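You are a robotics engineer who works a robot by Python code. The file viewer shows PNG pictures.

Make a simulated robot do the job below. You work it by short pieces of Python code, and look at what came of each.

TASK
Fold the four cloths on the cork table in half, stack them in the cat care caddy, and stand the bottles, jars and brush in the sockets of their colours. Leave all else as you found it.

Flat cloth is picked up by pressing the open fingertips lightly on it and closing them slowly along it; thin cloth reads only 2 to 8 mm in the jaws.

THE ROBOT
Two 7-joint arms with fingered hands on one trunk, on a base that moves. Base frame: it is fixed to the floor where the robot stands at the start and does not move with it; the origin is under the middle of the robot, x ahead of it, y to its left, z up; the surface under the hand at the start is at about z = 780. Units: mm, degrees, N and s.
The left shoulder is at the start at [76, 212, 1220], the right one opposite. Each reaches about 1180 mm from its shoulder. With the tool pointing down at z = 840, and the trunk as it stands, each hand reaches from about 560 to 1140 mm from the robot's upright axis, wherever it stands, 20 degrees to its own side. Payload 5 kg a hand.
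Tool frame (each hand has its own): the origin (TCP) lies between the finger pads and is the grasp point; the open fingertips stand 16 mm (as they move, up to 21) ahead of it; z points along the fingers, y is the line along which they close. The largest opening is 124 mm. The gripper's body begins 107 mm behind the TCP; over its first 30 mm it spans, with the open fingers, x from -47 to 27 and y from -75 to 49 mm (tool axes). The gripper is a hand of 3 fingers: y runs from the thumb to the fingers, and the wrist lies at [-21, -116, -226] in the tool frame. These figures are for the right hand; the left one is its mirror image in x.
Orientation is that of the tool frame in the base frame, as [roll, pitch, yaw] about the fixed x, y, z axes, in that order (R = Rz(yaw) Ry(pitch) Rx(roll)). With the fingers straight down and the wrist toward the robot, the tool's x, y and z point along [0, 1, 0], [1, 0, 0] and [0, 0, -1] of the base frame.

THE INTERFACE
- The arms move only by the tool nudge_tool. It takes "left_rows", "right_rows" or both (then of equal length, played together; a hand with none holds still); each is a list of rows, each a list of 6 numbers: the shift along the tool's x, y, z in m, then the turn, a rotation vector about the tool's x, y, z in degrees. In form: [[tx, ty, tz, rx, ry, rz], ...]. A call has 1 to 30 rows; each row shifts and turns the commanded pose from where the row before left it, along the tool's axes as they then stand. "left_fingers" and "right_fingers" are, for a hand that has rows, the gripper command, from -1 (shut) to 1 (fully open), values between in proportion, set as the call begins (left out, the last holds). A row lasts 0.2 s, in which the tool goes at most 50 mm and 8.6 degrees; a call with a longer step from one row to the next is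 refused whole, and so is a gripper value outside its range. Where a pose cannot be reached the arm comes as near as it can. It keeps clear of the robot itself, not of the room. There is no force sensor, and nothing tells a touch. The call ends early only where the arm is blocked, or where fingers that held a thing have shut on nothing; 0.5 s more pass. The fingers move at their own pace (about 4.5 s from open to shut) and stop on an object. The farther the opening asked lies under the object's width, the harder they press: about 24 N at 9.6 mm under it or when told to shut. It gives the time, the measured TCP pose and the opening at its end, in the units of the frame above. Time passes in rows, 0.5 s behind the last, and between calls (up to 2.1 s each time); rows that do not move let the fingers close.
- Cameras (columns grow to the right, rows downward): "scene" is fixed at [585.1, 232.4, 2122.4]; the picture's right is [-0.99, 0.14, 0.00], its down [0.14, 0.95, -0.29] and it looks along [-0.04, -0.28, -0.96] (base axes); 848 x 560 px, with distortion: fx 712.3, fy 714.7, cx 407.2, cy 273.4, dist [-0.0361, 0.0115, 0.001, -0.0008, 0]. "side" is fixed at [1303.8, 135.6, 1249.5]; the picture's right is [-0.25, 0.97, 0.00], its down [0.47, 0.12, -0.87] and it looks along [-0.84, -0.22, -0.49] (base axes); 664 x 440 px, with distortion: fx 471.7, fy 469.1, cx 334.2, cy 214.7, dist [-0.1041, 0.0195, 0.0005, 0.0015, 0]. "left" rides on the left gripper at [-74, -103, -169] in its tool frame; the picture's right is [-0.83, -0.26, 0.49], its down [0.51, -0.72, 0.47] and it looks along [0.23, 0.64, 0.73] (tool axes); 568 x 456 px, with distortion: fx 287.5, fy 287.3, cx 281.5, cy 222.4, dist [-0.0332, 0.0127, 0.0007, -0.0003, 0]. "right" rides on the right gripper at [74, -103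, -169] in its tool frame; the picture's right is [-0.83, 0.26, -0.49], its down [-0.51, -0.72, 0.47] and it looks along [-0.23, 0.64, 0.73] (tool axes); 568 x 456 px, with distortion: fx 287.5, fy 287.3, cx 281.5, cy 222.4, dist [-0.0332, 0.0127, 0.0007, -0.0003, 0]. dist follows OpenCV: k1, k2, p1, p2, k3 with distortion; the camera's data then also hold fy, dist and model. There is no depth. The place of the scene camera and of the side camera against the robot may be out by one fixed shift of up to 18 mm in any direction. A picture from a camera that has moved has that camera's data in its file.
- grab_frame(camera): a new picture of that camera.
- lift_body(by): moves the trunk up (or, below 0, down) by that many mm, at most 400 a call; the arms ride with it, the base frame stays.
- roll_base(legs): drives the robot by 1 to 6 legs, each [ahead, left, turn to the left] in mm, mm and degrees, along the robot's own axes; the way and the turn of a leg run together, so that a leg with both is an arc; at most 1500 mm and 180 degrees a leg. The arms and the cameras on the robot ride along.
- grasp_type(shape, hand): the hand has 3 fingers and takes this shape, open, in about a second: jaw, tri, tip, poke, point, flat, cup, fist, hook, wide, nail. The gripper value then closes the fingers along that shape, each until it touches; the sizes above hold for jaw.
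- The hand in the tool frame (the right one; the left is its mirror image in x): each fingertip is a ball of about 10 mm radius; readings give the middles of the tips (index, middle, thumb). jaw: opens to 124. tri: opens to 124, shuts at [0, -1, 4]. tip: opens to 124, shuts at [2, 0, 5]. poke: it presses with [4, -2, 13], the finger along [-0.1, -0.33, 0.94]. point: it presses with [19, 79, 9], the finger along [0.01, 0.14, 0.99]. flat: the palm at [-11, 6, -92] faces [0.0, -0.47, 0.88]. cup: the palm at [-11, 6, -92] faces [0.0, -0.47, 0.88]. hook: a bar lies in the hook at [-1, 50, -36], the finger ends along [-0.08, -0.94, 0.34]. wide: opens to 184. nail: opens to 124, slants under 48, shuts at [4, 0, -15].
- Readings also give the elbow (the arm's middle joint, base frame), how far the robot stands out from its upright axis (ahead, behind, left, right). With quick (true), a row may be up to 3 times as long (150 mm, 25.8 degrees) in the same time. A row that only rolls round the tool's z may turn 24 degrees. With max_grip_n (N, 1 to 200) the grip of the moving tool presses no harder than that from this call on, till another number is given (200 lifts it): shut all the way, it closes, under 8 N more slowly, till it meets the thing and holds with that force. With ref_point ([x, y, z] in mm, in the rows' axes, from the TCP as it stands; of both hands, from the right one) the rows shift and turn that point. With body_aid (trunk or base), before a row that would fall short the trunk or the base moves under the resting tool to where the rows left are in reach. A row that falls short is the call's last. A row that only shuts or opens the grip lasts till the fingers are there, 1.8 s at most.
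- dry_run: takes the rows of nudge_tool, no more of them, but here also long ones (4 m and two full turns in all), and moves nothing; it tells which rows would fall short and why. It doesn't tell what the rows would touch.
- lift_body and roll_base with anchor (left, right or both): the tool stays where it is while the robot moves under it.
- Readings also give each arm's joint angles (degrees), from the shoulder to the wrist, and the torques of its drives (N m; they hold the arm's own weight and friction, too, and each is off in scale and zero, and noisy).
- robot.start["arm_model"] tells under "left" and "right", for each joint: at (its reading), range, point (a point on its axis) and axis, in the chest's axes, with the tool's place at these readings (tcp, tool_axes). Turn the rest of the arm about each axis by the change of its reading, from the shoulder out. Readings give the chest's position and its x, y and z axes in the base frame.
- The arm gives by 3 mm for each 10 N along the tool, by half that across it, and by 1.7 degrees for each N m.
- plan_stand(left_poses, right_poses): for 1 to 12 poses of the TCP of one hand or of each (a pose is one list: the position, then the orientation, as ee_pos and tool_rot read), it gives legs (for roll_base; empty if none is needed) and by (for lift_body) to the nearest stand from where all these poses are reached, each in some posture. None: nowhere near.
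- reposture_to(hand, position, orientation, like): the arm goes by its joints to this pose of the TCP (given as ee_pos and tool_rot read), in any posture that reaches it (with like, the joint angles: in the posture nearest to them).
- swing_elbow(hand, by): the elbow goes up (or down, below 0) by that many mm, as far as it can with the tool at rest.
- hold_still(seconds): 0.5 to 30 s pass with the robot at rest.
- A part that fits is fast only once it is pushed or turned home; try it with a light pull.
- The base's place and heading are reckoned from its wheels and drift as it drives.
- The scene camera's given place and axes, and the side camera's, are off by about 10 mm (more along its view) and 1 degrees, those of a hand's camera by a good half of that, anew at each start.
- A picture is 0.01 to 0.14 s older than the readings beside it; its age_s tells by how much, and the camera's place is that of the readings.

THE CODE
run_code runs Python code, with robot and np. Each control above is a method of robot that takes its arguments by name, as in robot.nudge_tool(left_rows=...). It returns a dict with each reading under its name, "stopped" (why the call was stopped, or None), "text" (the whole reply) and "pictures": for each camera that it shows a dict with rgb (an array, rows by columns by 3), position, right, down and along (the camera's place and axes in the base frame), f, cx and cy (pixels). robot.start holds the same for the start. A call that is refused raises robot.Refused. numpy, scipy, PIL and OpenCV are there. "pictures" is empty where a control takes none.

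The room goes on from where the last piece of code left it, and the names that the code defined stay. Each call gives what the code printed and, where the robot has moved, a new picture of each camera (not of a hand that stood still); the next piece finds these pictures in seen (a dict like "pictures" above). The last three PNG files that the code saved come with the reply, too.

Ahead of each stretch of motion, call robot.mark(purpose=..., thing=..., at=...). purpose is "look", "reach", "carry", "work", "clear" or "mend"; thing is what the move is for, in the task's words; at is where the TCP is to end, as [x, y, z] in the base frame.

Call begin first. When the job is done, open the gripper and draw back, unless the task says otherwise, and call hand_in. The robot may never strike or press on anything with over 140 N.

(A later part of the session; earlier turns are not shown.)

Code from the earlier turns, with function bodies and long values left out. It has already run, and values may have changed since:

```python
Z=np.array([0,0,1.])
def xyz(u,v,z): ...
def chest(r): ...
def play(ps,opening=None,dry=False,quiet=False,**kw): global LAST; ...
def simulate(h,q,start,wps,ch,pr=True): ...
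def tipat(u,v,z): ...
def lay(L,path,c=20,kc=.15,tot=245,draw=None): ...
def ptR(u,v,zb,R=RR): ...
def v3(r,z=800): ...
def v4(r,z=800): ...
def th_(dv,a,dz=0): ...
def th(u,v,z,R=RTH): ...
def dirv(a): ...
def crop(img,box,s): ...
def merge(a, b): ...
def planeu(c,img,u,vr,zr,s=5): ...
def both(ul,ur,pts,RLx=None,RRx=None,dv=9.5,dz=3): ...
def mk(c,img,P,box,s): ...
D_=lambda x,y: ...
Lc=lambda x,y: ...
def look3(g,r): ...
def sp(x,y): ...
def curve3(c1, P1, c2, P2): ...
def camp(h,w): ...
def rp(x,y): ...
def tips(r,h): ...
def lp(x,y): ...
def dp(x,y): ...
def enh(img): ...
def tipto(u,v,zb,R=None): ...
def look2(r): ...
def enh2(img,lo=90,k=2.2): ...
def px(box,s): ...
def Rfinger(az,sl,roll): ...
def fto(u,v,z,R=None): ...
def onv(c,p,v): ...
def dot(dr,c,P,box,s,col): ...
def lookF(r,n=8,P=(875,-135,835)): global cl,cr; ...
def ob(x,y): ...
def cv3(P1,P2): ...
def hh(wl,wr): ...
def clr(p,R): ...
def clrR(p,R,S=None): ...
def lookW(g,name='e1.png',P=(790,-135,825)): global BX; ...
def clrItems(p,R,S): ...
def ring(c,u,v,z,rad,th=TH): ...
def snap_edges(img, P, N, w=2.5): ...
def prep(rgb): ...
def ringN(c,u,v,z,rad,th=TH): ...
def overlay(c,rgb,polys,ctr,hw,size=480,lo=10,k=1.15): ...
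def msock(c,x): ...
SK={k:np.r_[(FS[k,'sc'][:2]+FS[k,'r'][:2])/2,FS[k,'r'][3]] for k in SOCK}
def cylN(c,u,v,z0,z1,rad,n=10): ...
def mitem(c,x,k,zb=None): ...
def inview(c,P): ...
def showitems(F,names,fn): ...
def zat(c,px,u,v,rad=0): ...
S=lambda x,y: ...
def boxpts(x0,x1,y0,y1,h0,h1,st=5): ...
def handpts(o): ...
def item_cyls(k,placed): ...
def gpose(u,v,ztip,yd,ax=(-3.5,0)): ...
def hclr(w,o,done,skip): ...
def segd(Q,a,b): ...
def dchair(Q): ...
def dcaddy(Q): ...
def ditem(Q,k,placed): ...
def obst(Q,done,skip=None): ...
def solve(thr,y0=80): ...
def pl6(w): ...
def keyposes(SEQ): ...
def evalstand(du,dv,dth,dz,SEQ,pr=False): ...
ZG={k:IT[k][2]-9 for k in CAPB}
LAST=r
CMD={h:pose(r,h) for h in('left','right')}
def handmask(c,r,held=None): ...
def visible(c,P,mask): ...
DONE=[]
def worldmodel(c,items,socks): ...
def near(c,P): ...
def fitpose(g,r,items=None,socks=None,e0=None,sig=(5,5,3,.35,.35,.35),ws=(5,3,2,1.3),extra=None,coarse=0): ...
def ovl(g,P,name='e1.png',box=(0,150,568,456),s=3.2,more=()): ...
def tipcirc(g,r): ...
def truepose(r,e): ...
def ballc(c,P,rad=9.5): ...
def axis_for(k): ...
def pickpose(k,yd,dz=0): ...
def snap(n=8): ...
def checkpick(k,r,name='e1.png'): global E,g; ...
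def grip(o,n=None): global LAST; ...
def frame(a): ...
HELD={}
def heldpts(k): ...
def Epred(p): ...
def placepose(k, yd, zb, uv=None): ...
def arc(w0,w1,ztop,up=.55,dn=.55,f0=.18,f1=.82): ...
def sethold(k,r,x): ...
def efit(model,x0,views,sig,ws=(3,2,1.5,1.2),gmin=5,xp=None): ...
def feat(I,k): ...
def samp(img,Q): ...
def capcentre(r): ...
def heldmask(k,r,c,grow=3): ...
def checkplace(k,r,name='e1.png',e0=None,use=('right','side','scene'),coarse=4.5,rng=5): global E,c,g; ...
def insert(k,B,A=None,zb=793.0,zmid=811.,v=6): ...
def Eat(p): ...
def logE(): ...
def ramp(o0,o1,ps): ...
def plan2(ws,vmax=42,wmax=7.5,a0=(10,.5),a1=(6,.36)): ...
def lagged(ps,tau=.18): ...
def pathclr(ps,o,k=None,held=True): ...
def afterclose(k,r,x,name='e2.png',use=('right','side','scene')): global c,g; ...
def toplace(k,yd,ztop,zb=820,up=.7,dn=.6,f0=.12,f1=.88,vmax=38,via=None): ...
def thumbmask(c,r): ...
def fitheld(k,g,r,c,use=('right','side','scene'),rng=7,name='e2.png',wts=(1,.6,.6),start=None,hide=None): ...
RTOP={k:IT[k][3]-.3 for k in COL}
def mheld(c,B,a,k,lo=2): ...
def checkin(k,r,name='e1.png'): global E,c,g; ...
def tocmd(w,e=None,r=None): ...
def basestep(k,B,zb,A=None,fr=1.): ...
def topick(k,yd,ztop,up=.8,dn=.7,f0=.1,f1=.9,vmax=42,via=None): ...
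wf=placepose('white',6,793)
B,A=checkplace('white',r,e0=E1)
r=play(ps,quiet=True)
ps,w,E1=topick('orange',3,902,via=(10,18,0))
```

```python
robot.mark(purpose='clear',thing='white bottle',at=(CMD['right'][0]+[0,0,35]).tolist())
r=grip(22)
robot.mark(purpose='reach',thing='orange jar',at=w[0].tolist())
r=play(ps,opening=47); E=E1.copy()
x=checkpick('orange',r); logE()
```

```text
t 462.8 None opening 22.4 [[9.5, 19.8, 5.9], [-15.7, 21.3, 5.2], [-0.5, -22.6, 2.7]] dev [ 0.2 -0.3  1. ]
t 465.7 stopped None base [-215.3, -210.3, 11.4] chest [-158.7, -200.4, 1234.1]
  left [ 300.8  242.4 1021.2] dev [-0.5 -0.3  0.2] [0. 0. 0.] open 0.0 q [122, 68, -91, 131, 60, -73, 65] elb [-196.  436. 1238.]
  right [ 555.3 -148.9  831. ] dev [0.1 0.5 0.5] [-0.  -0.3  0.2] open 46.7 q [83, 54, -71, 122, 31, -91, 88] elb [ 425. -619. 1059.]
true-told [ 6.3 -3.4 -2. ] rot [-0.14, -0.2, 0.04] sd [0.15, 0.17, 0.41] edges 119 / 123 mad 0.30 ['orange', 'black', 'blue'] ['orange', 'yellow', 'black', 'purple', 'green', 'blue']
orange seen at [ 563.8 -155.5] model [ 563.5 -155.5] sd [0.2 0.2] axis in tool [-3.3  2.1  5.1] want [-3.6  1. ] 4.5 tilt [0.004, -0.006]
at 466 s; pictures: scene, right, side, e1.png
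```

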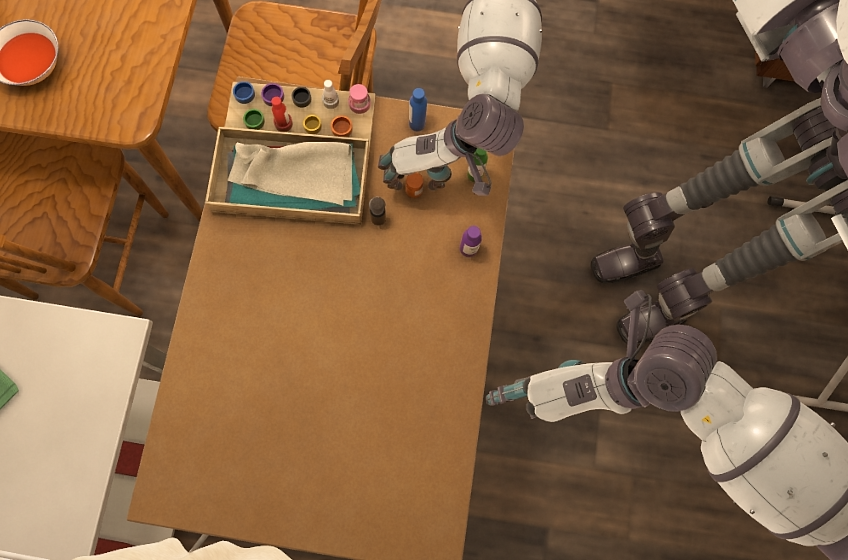

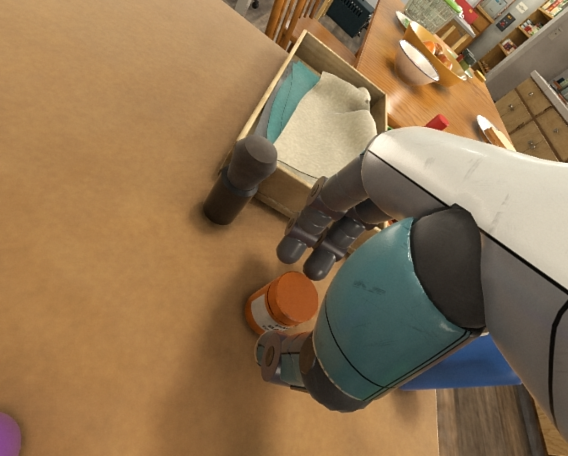

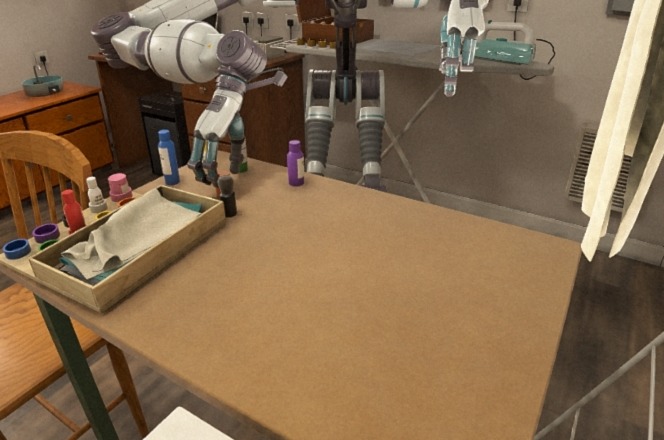

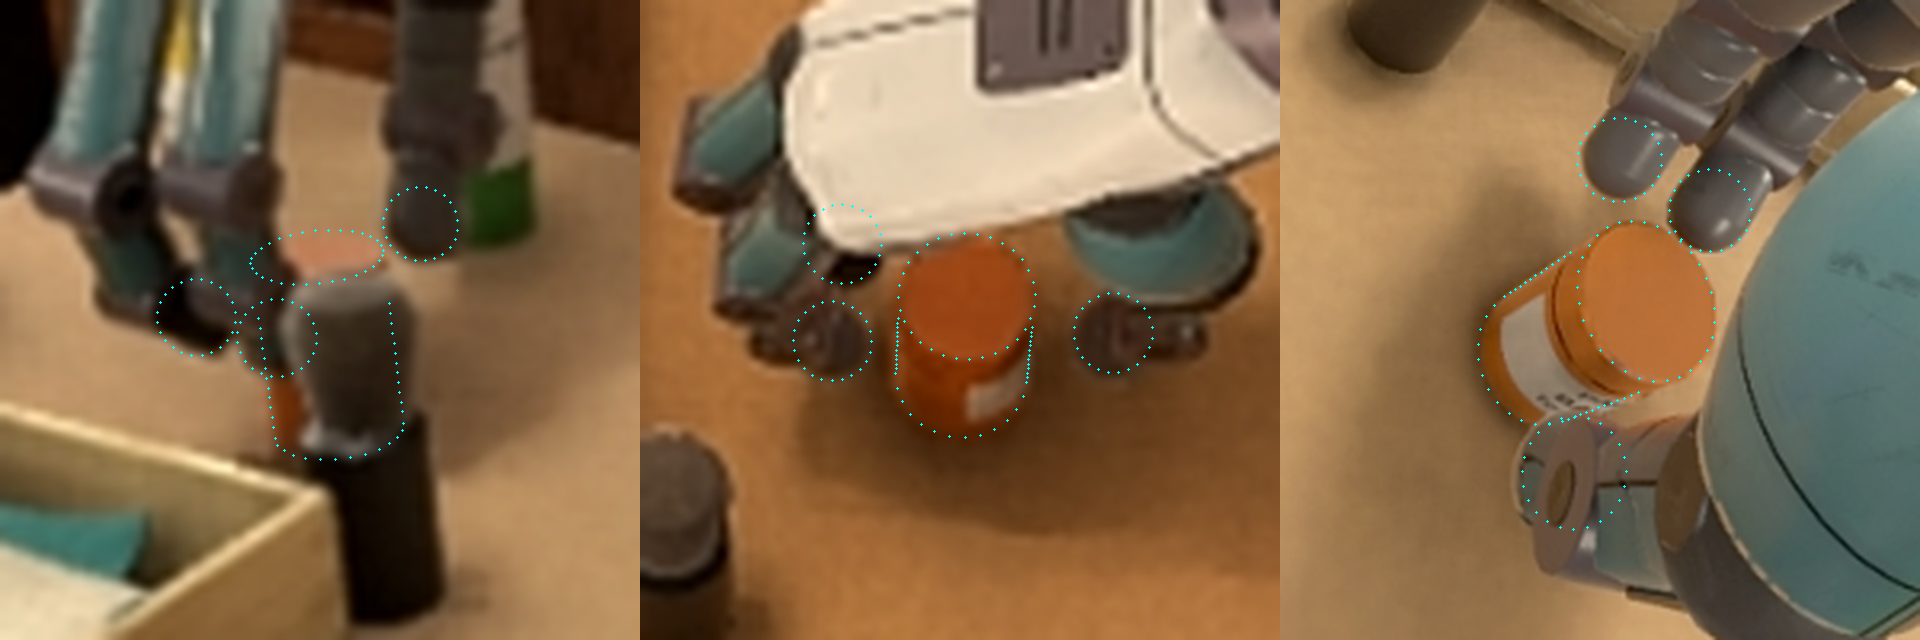

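```python
RTOP['orange']=16.2
r=grip(0,10)
B,A=afterclose('orange',r,x,use=('right','scene'))
if np.degrees(np.arccos(A[2]))<2: HELD['a']=truepose(r,E)[1].T@Z
for zt in(905,912):
    ps,w,E1=toplace('orange',1,zt,zb=818,up=.75,dn=.7); print(zt); pathclr(ps,28,'orange')
wf=placepose('orange',1,793); print('final',hclr(wf,28,DONE,'orange'),hclr(wf,42,DONE,'orange'))
```

```text
t 467.9 None opening 27.0 [[7.9, 20.4, 4.8], [-16.1, 22.6, 4.2], [0.3, -25.4, 3.2]] dev [ 0.1  0.5 -0.1]
orange coarse [1.0, -3.0, 0.0, 1.0, -3.0] base in tool [-3.2 -1.2 47.1] cap [-3.2 -0.9] tips say [-6.1 -0.8] sd [0.32, 0.48, 0.63, 0.28, 0.39] 
 lean deg (u,v) [0.2 0.4] base [ 560.7 -155.7  781.4] off socket [-167.9  102.3]
905
cmd 12 25bla 25bla 27bla 38bla 57bla 36*cad 16*cad 12*cad 24*cad 21*cad 20*cad 20*cad
lag 28 25bla 25bla 25bla 25bla 25bla 25bla 27bla 29bla 35bla 44bla 52bla 50*cad 39*cad 30*cad 22*cad 12*cad 11*cad 12*cad 16*cad 19*cad 18*cad 17*cad 18*cad 19*cad 19*cad 19*cad 19*cad 19*cad
912
cmd 12 25bla 25bla 27bla 39bla 58bla 43*cad 24*cad 19*cad 26*cad 24*cad 20*cad 20*cad
lag 28 25bla 25bla 25bla 25bla 25bla 25bla 27bla 29bla 35bla 45bla 52bla 56*cad 46*cad 37*cad 29*cad 20*cad 18*cad 18*cad 19*cad 21*cad 21*cad 18*cad 18*cad 18*cad 19*cad 19*cad 19*cad 19*cad
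final (np.float64(13.121669318208415), 'caddy') (np.float64(13.447734408560498), 'caddy')
at 468 s; pictures: scene, right, side, e2.png
```

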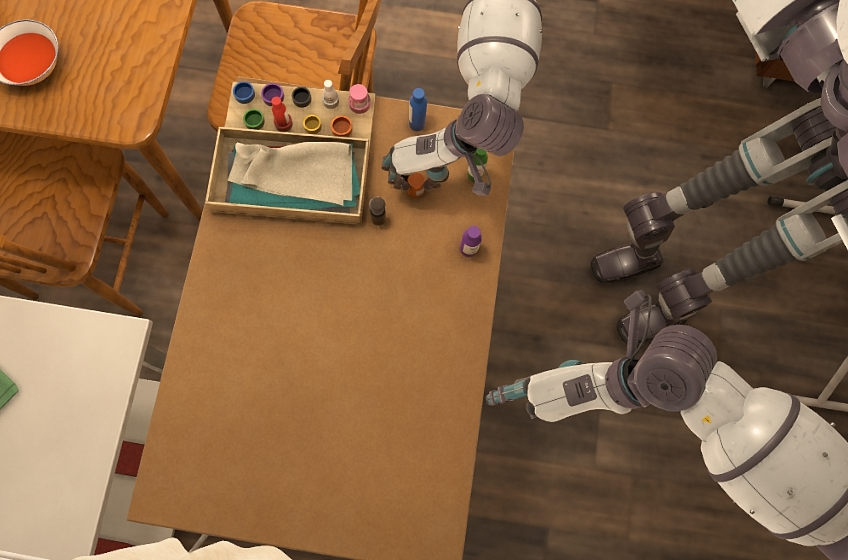

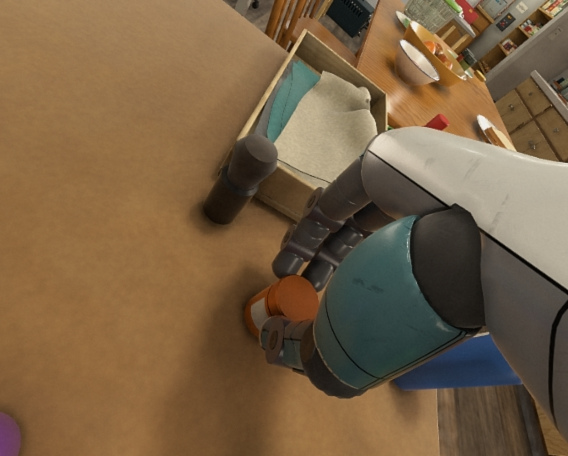

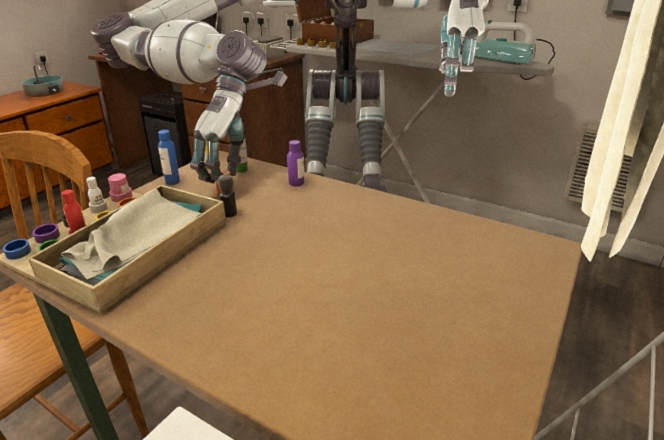

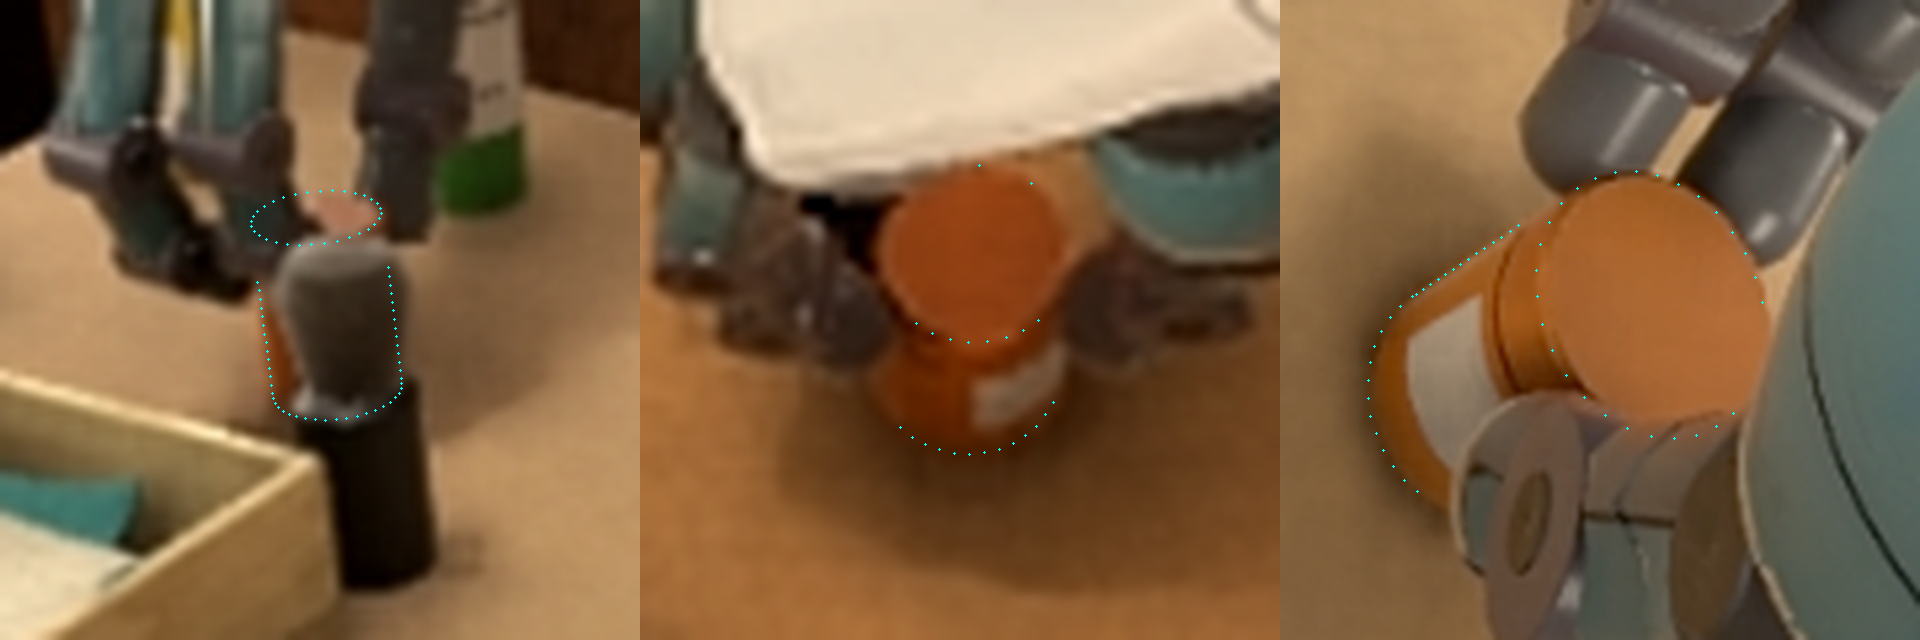

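```python
assert play(ps,dry=True)
robot.mark(purpose='carry',thing='orange jar',at=(w[0]-[0,0,25]).tolist())
r=play(ps); print(r['right_fingertips'])
B,A=checkplace('orange',r,e0=E1); logE()
```

```text
dry 12 every row is in reach
t 470.8 stopped None base [-215.3, -210.3, 11.4] chest [-159.0, -200.2, 1234.7]
  left [ 300.8  242.4 1021.2] dev [-0.5 -0.3  0.2] [0. 0. 0.] open 0.0 q [122, 68, -91, 131, 60, -73, 65] elb [-196.  436. 1239.]
  right [ 725.3 -250.9  867.7] dev [ 0.5 -0.2  0.1] [-0.1 -0.3 -0.1] open 25.1 q [86, 62, -65, 105, 40, -76, 71] elb [ 411. -670. 1105.]
[[9.2, 18.8, 3.8], [-14.5, 22.4, 4.8], [0.0, -24.5, 4.2]]
true-told [ 4.3 -3.4 -2.3] rot [-0.37, -0.26, -0.28] sd [0.21, 0.46, 0.89] edges 130 / 175 mad 0.10 [] ['orange', 'yellow', 'black', 'purple', 'green', 'blue']
orange coarse [1.0, -1.0, 0.0, 1.0, -1.0] base in tool [-1.4 -0.4 47.2] cap [-2.8 -1.3] tips say [-5.9 -0.6] sd [0.21, 0.29, 0.45, 0.26, 0.32] 
 lean deg (u,v) [-1.6 -1.2] base [ 729.6 -256.4  818.3] off socket [1.  1.6]
at 471 s; pictures: scene, right, side, e3.png, e1.png
```

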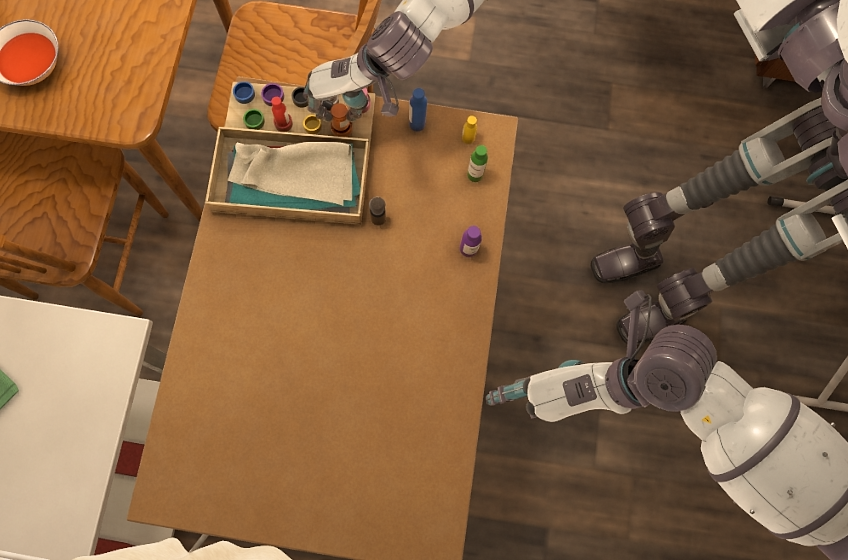

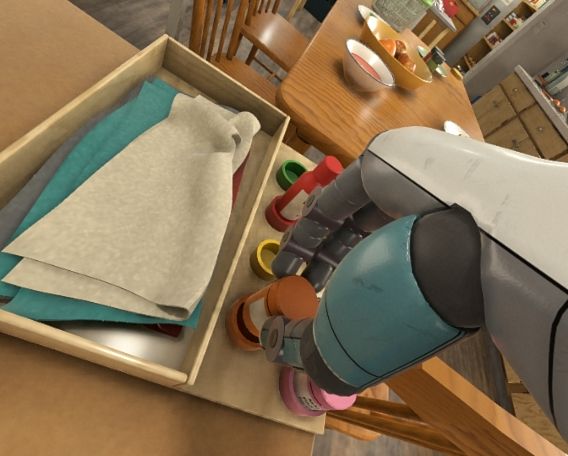

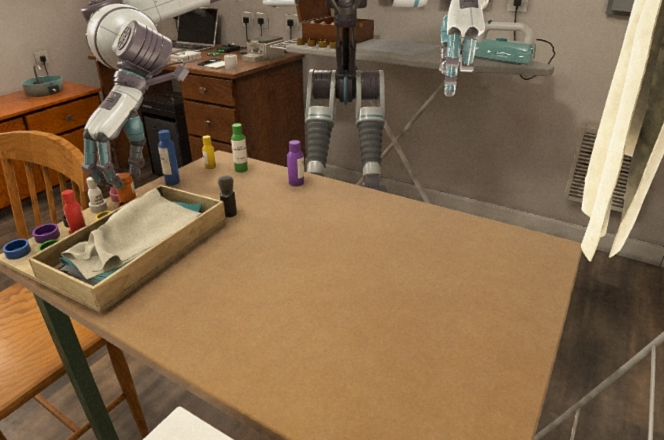

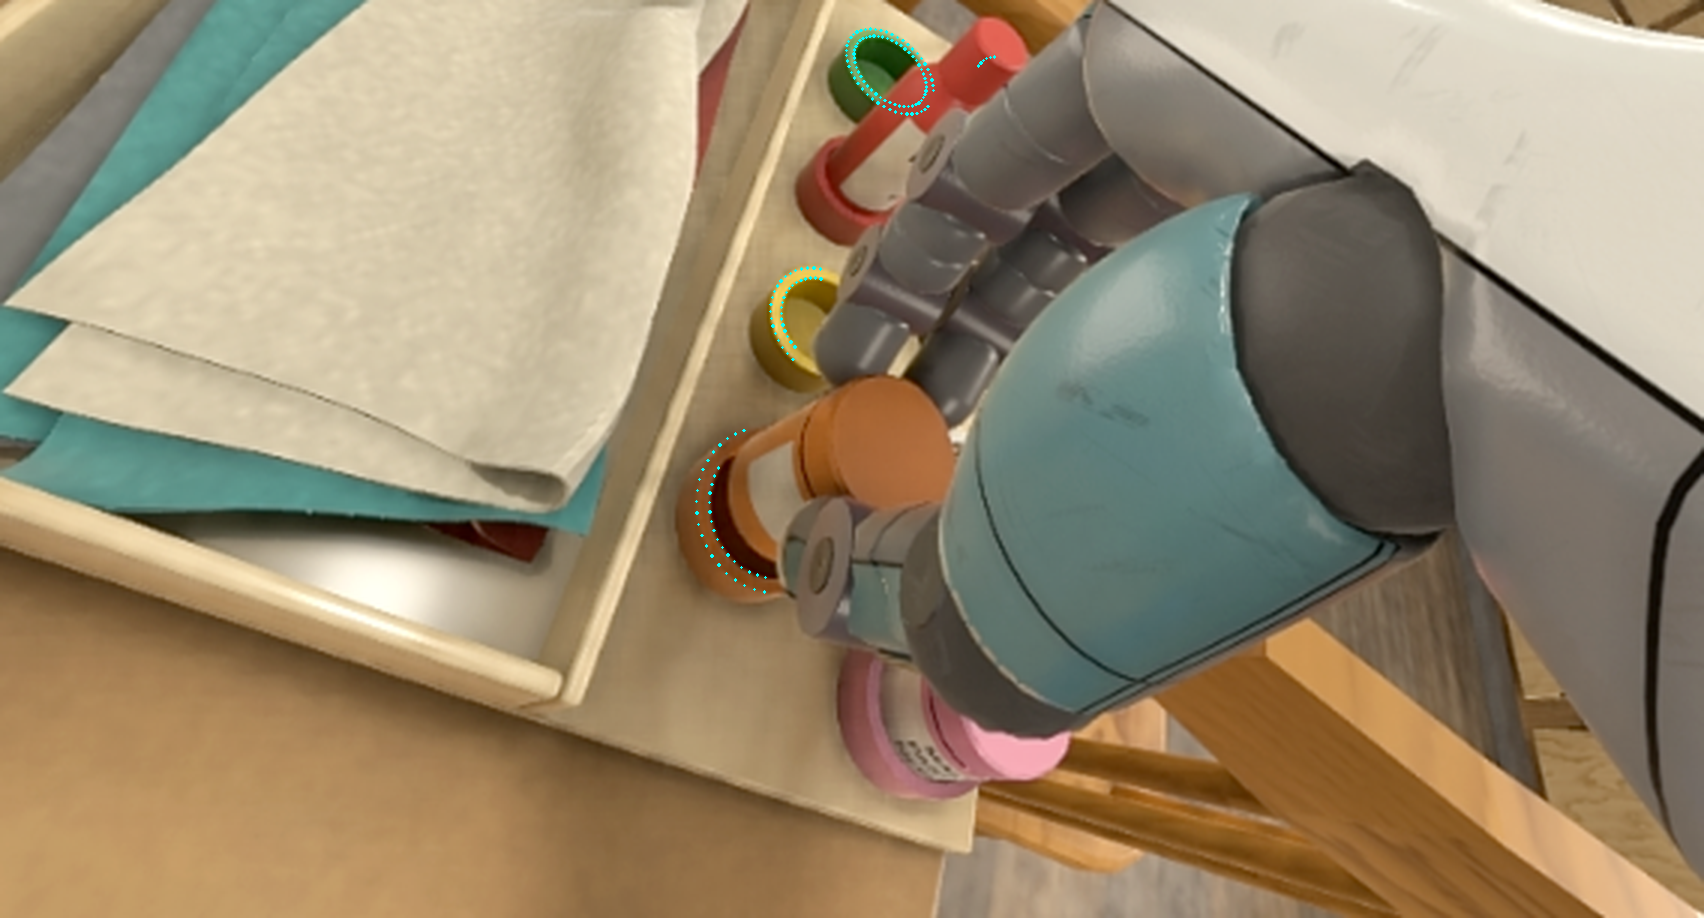

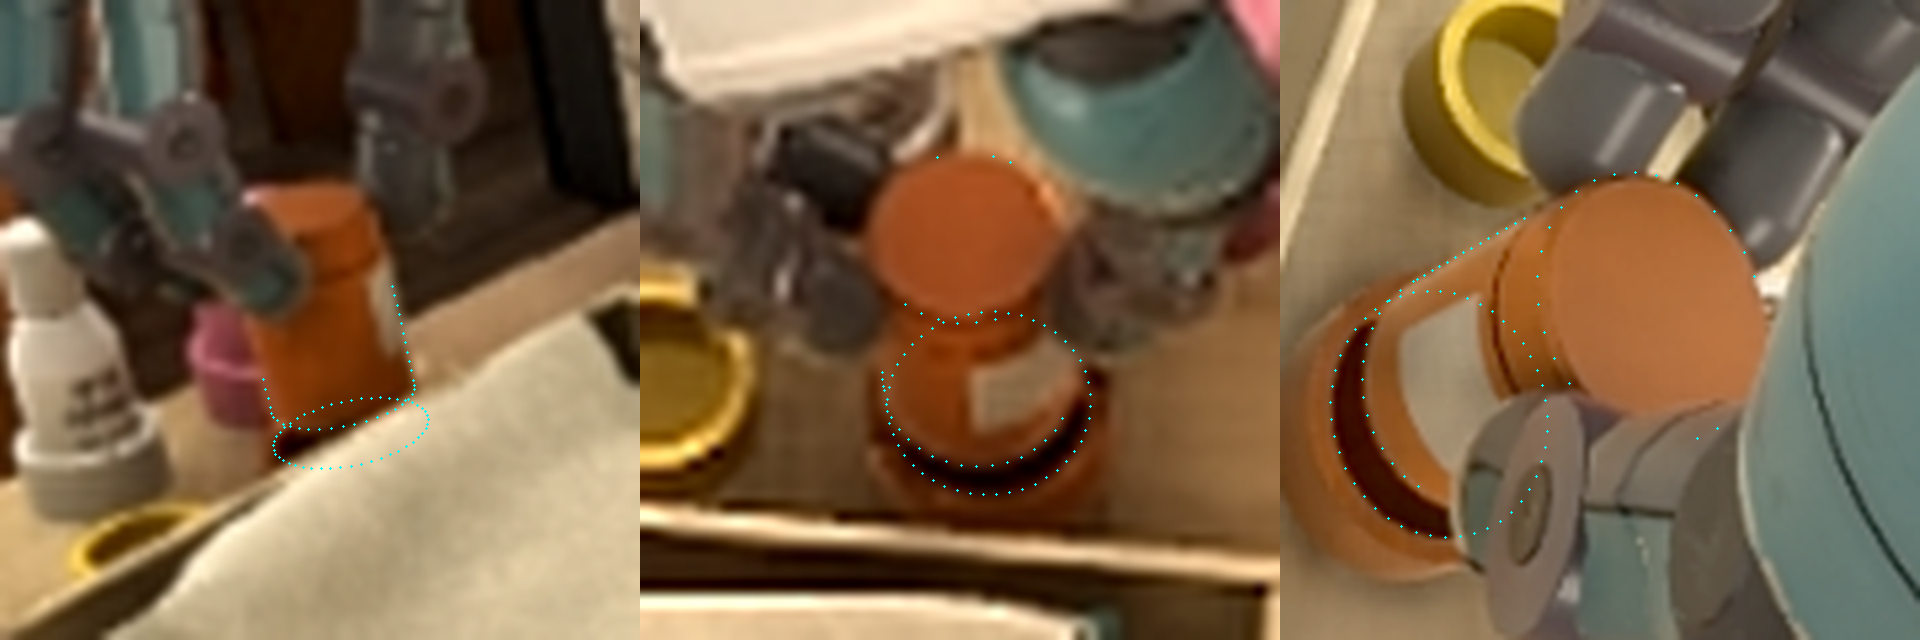

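```python
Ah=(A*.6+Z*.4); Ah/=np.linalg.norm(Ah)
ps=insert('orange',B,A=Ah,zb=793,zmid=811.5)
r=play(ps,quiet=True); checkin('orange',r)
```

```text
base by hand pose [ 729.  -257.5  793.5] [0.4 0.5] dev [0.8 0.3 0.8] [[9.2, 18.8, 3.8], [-14.5, 22.4, 4.8], [0.0, -24.5, 4.2]] [28.64, 14.2, 16.3, 6.09, -1.14, 0.4, 0.2]
at 472 s; pictures: scene, right, side, e1.png
```

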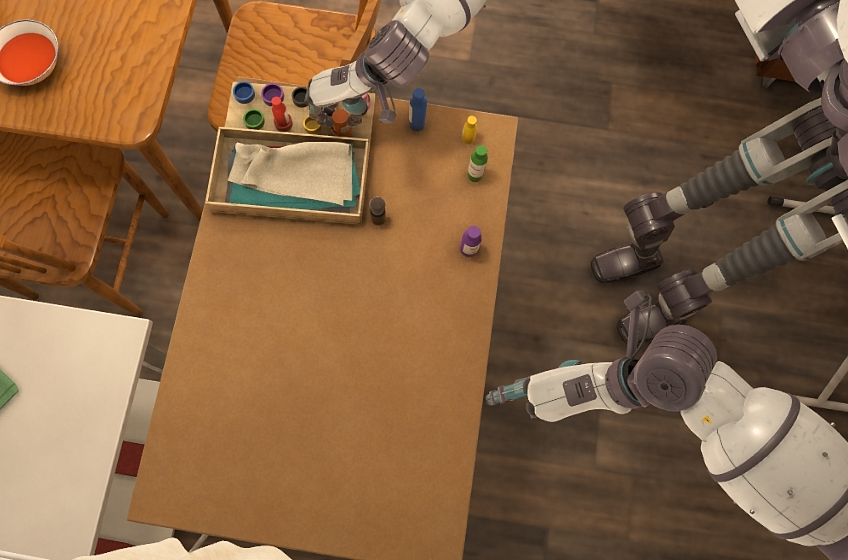

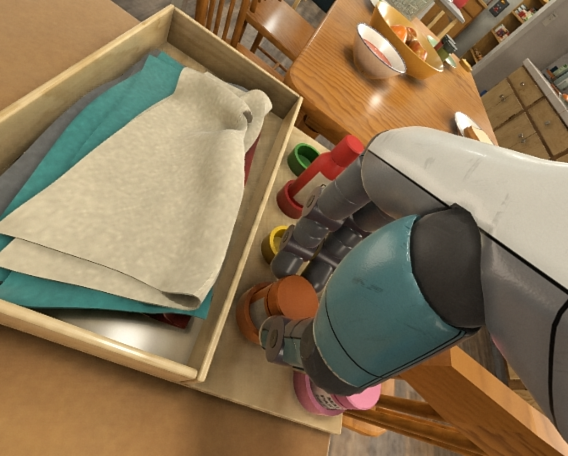

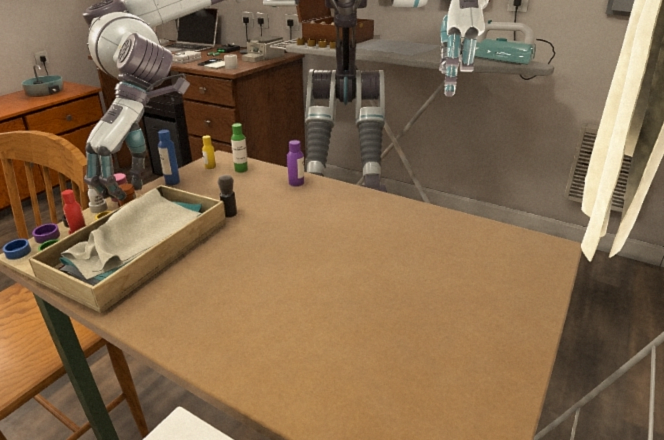

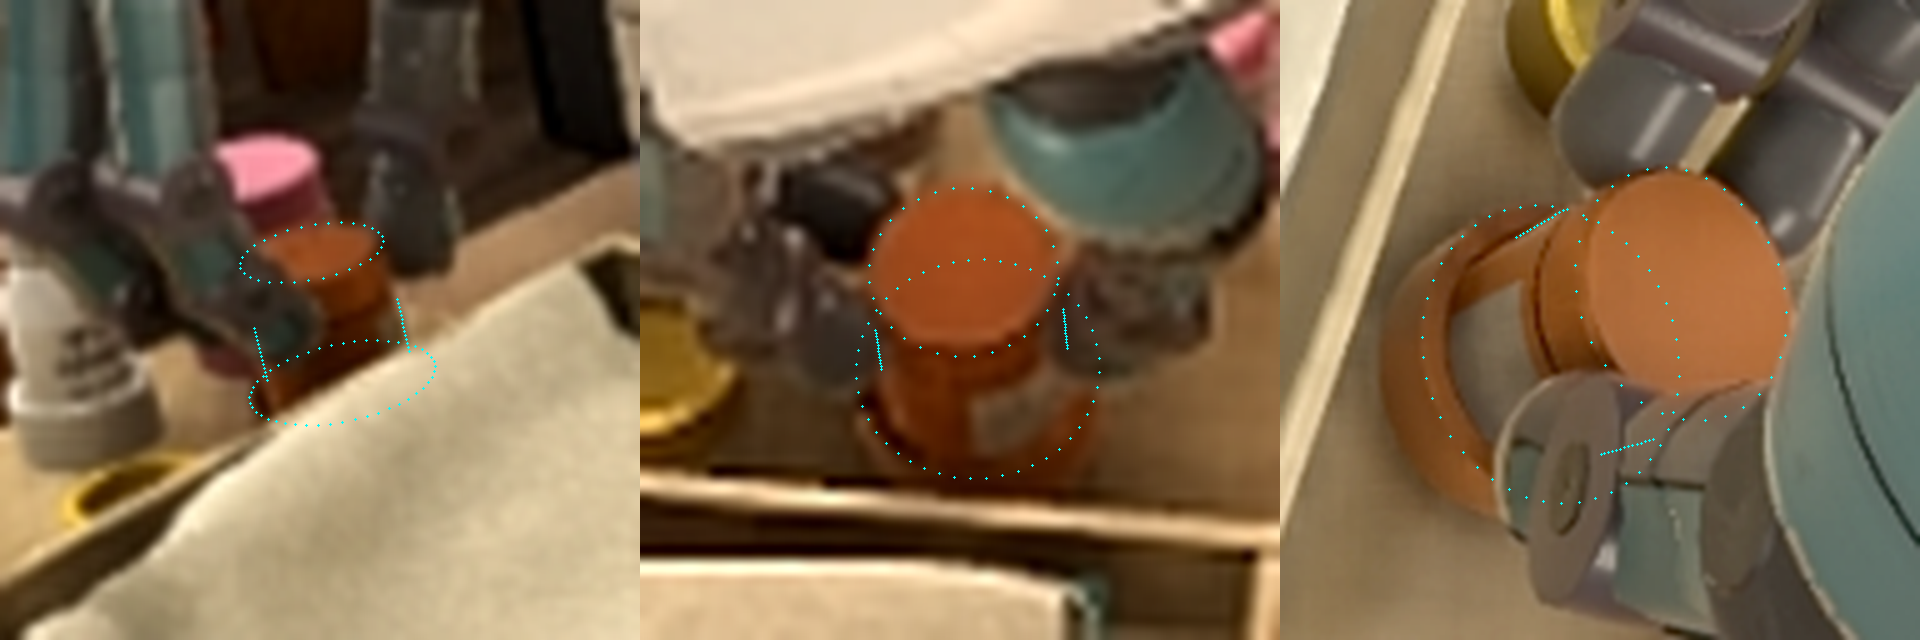

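```python
DONE.append('orange')
for y in(100,104,108): print(y,hclr(pickpose('black',y),43,DONE,'black'),hclr(pickpose('black',y),23,DONE,'black'))
for y in(112,116,120,124): w_=gpose(*SK['black'][:2],831,y); print(y,hclr(w_,23,DONE,'black'),hclr(w_,38,DONE,'black'))
ps,w,E1=topick('black',104,900,up=.75,dn=.8,f0=.08,f1=.92); pathclr(ps,42,held=False)
print(play(ps,dry=True))
q=simulate('right',np.array(LAST['right_joint angles']),CMD['right'],[('pick',w),('place',gpose(*SK['black'][:2],831,118))],chest(LAST))
```

```text
100 (np.float64(10.526880587885891), 'caddy') (np.float64(7.637252318250887), 'caddy')
104 (np.float64(12.759925890554477), 'caddy') (np.float64(8.737854957274912), 'caddy')
108 (np.float64(9.03433990995908), 'caddy') (np.float64(9.955000004326948), 'caddy')
112 (np.float64(6.5962238118640215), 'red') (np.float64(6.59013346893569), 'red')
116 (np.float64(9.860630500902197), 'red') (np.float64(9.846476430296718), 'red')
120 (np.float64(12.82284752241214), 'red') (np.float64(12.879720014095728), 'red')
124 (np.float64(12.553339063759864), 'white') (np.float64(12.647996479407881), 'white')
cmd 21 5ora 9ora 28whi 39ora 39cad 39cad 39cad 39cad 39cad 39cad 40cad 41cad 34bla 22bla 20bla 20bla 11bla 7bla 7bla 7bla 7bla
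lag 46 5ora 5ora 5ora 5ora 8ora 16ora 23ora 29ora 34ora 36cad 37cad 38cad 38cad 39cad 39cad 39cad 39cad 39cad 39cad 39cad 39cad 39cad 39cad 40cad 40cad 41cad 37bla 30bla 24bla 20bla 20bla 20bla 18bla 15bla 8bla 0bla 3bla 4bla 5bla 6bla 6bla 6bla 6bla 7bla 7bla 7bla
dry 21 every row is in reach
True
right pick [ 90.  50. -70.  90.  98. -60. -46.] err 0.0 elbow [ 450. -578. 1080.] rack 703
right place [ 97.  46. -66.  42. 111. -89. -98.] err 0.0 elbow [ 473. -537. 1111.] rack 721
at 472 s; pictures: scene, side
```

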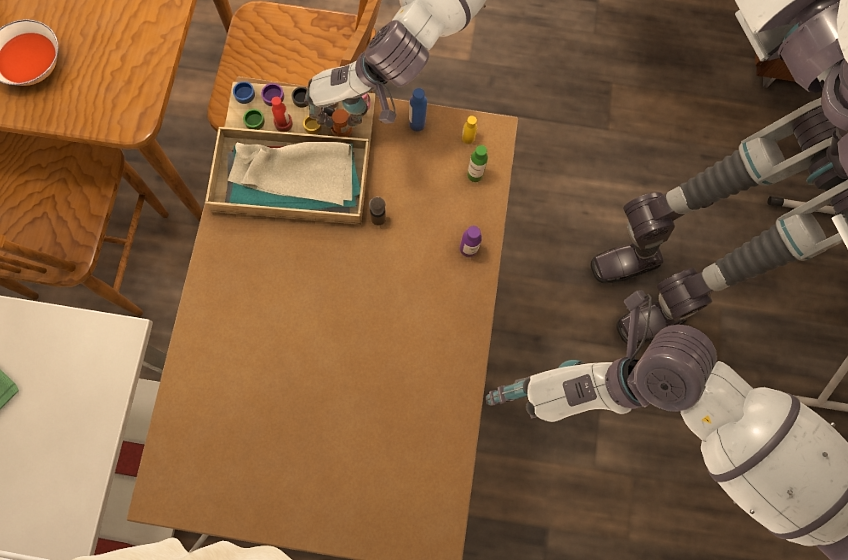

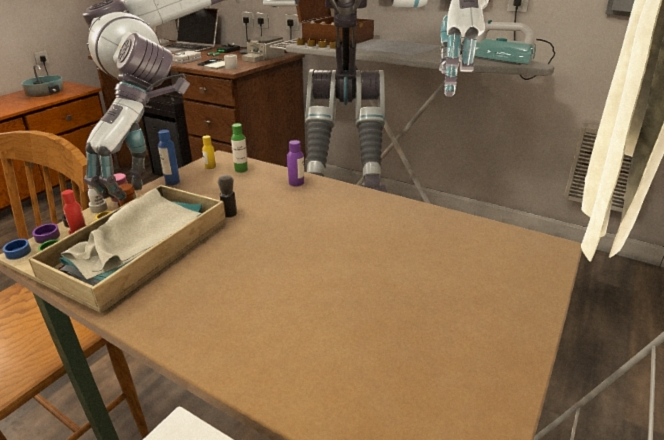

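```python
wt=pickpose('black',104,64); E1=Eat(wt[0]); w=tocmd(wt,E1)
ws=arc(CMD['right'],w,897,up=.7,f0=.08); ws=ws[:2]+[w]
ps=plan2(ws,42,a1=(14,.6)); pathclr(ps,(41,44),held=False)
assert play(ps,dry=True)
robot.mark(purpose='clear',thing='orange jar',at=(CMD['right'][0]+[0,0,40]).tolist())
r=grip(41)
robot.mark(purpose='reach',thing='brush',at=(w[0]-[0,0,64]).tolist())
r=play(ps,opening=45); E=E1.copy()
x=checkpick('black',r); logE()
```

```text
cmd 17 5ora 10ora 28ora 37ora 36cad 36cad 36cad 36cad 36cad 36cad 39cad 25bla 15bla 13bla 12bla 11bla 13bla
lag 38 4ora 6ora 6ora 6ora 9ora 15ora 22ora 28ora 31ora 33cad 34cad 35cad 35cad 36cad 36cad 36cad 36cad 36cad 36cad 36cad 36cad 37cad 39cad 38bla 30bla 22bla 17bla 14bla 14bla 13bla 13bla 12bla 11bla 11bla 11bla 11bla 12bla 12bla
dry 17 every row is in reach
t 473.7 None opening 39.9 [[8.0, 29.9, 4.6], [-16.5, 30.2, 4.5], [-0.1, -31.9, 4.1]] dev [0.5 0.2 0.7]
t 477.5 stopped None base [-215.3, -210.3, 11.4] chest [-158.5, -200.2, 1234.3]
  left [ 300.9  242.5 1021.1] dev [-0.4 -0.2  0.1] [0.  0.1 0. ] open 0.0 q [122, 68, -91, 131, 60, -73, 65] elb [-195.  436. 1238.]
  right [614.8 -82.6 890.7] dev [0.7 0.5 0.4] [-0.   0.1  0.2] open 43.7 q [92, 51, -65, 92, 98, -66, -42] elb [ 454. -580. 1092.]
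true-told [ 4.6 -2.7 -3.6] rot [-0.26, -0.33, -0.51] sd [0.39, 0.39, 0.47] edges 108 / 112 mad 0.25 ['black', 'purple'] []
black seen at [623.9 -84.2] model [623.9 -84.2] sd [0.2 0.2] axis in tool [-4.4  0.2 68.1] want [-3.6  1.2] 4.5 tilt [0.003, -0.002]
at 478 s; pictures: scene, right, side, e1.png
```

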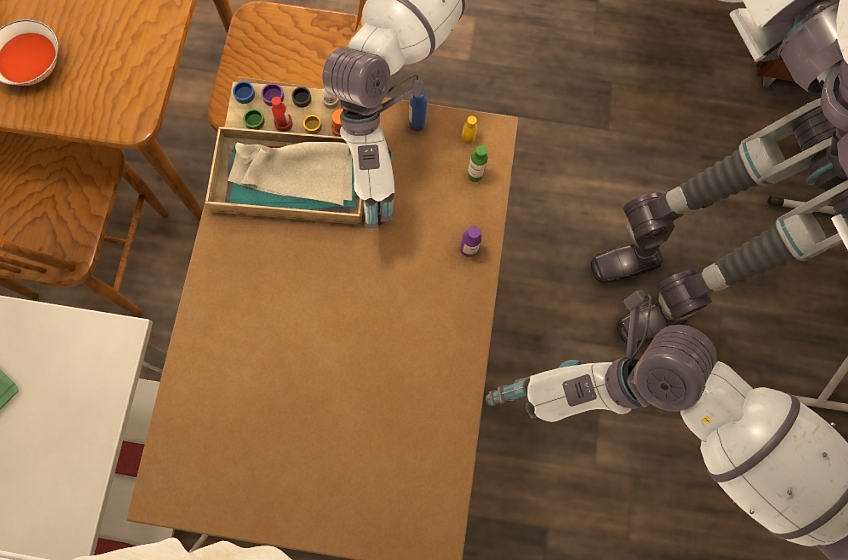

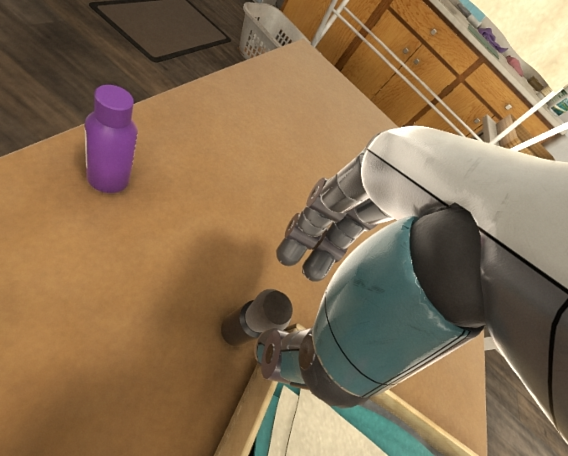

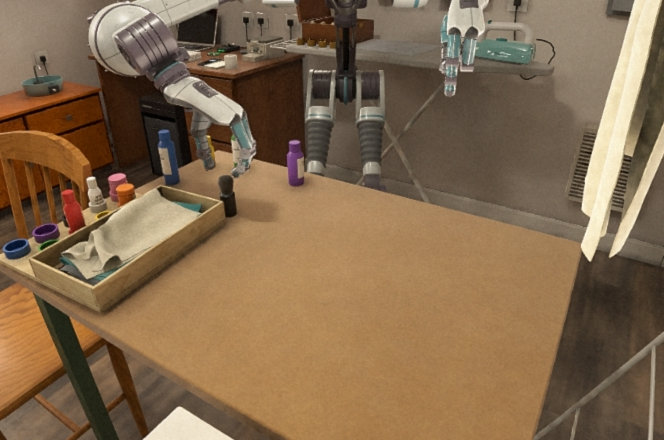

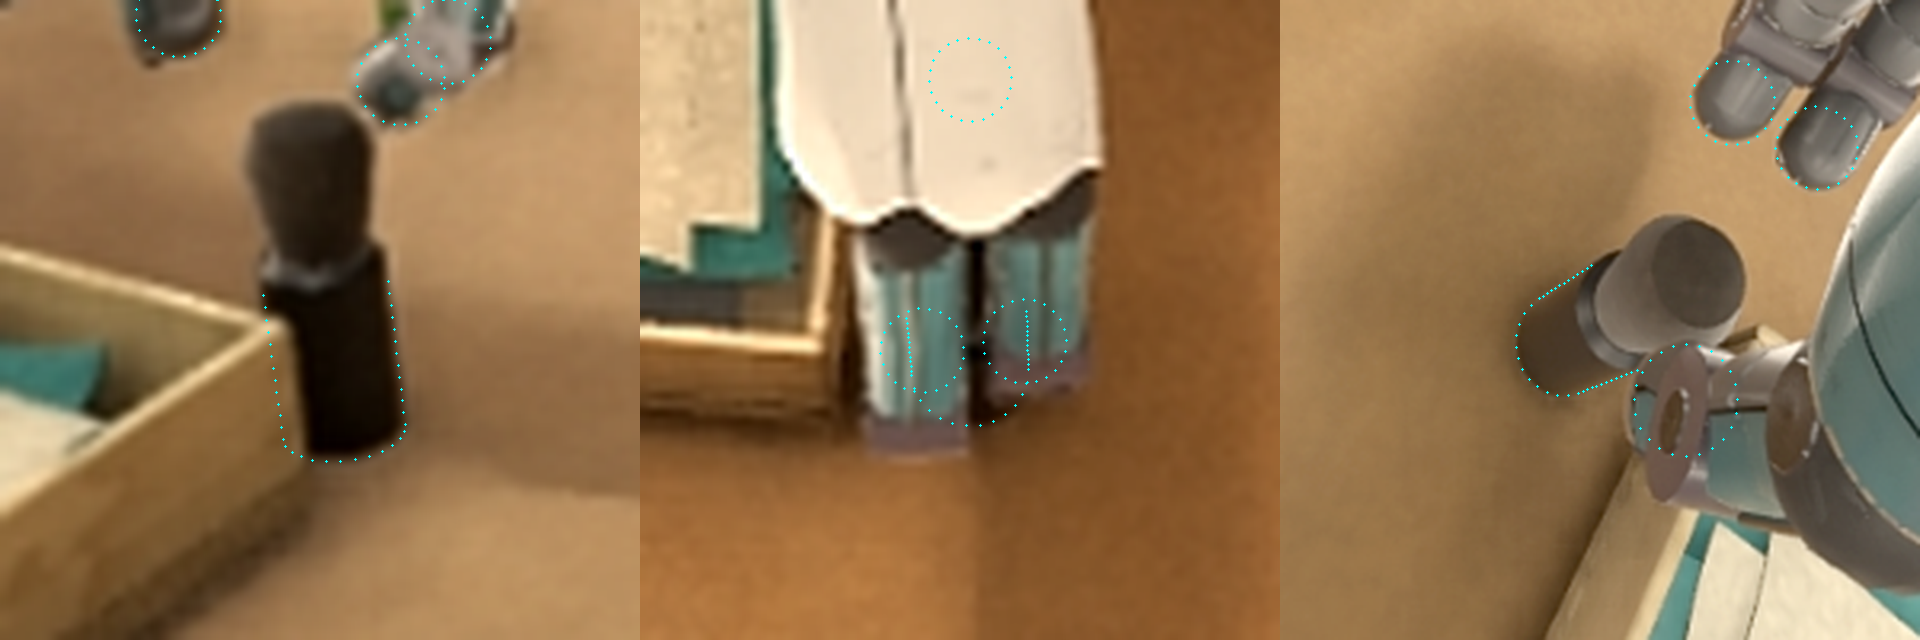

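```python
ZG['black']=817.5
wt=gpose(*x,ZG['black'],104,(-3.5,.7)); w=tocmd(wt,E)
ps=plan2([(w[0]+[0,0,50],w[1]),w],22,a0=(10,.6),a1=(6,.5)); pathclr(ps,44,held=False)
r=play(ps)
x=checkpick('black',r); logE()
```

```text
cmd 5 8bla 8bla 8bla 8bla 8bla
lag 14 12bla 10bla 8bla 8bla 8bla 8bla 8bla 8bla 8bla 8bla 8bla 8bla 8bla 8bla
t 479.1 stopped None base [-215.3, -210.4, 11.4] chest [-158.7, -200.2, 1234.5]
  left [ 300.8  242.4 1021.2] dev [-0.5 -0.3  0.2] [0. 0. 0.] open 0.0 q [122, 68, -91, 131, 60, -73, 65] elb [-196.  436. 1238.]
  right [616.5 -81.9 825.7] dev [0.6 0.9 0.5] [ 0.  -0.2  0.3] open 43.7 q [88, 49, -66, 90, 97, -62, -46] elb [ 447. -574. 1067.]
true-told [ 4.1 -4.  -2.2] rot [-0.39, -0.48, -0.79] sd [0.25, 0.23, 0.46] edges 84 / 87 mad 0.28 ['black', 'purple'] []
black seen at [623.9 -84.1] model [623.9 -84.2] sd [0.1 0.2] axis in tool [-3.6  1.   6. ] want [-3.6  1.2] 4.5 tilt [0.005, -0.002]
at 479 s; pictures: scene, right, side, e1.png
```

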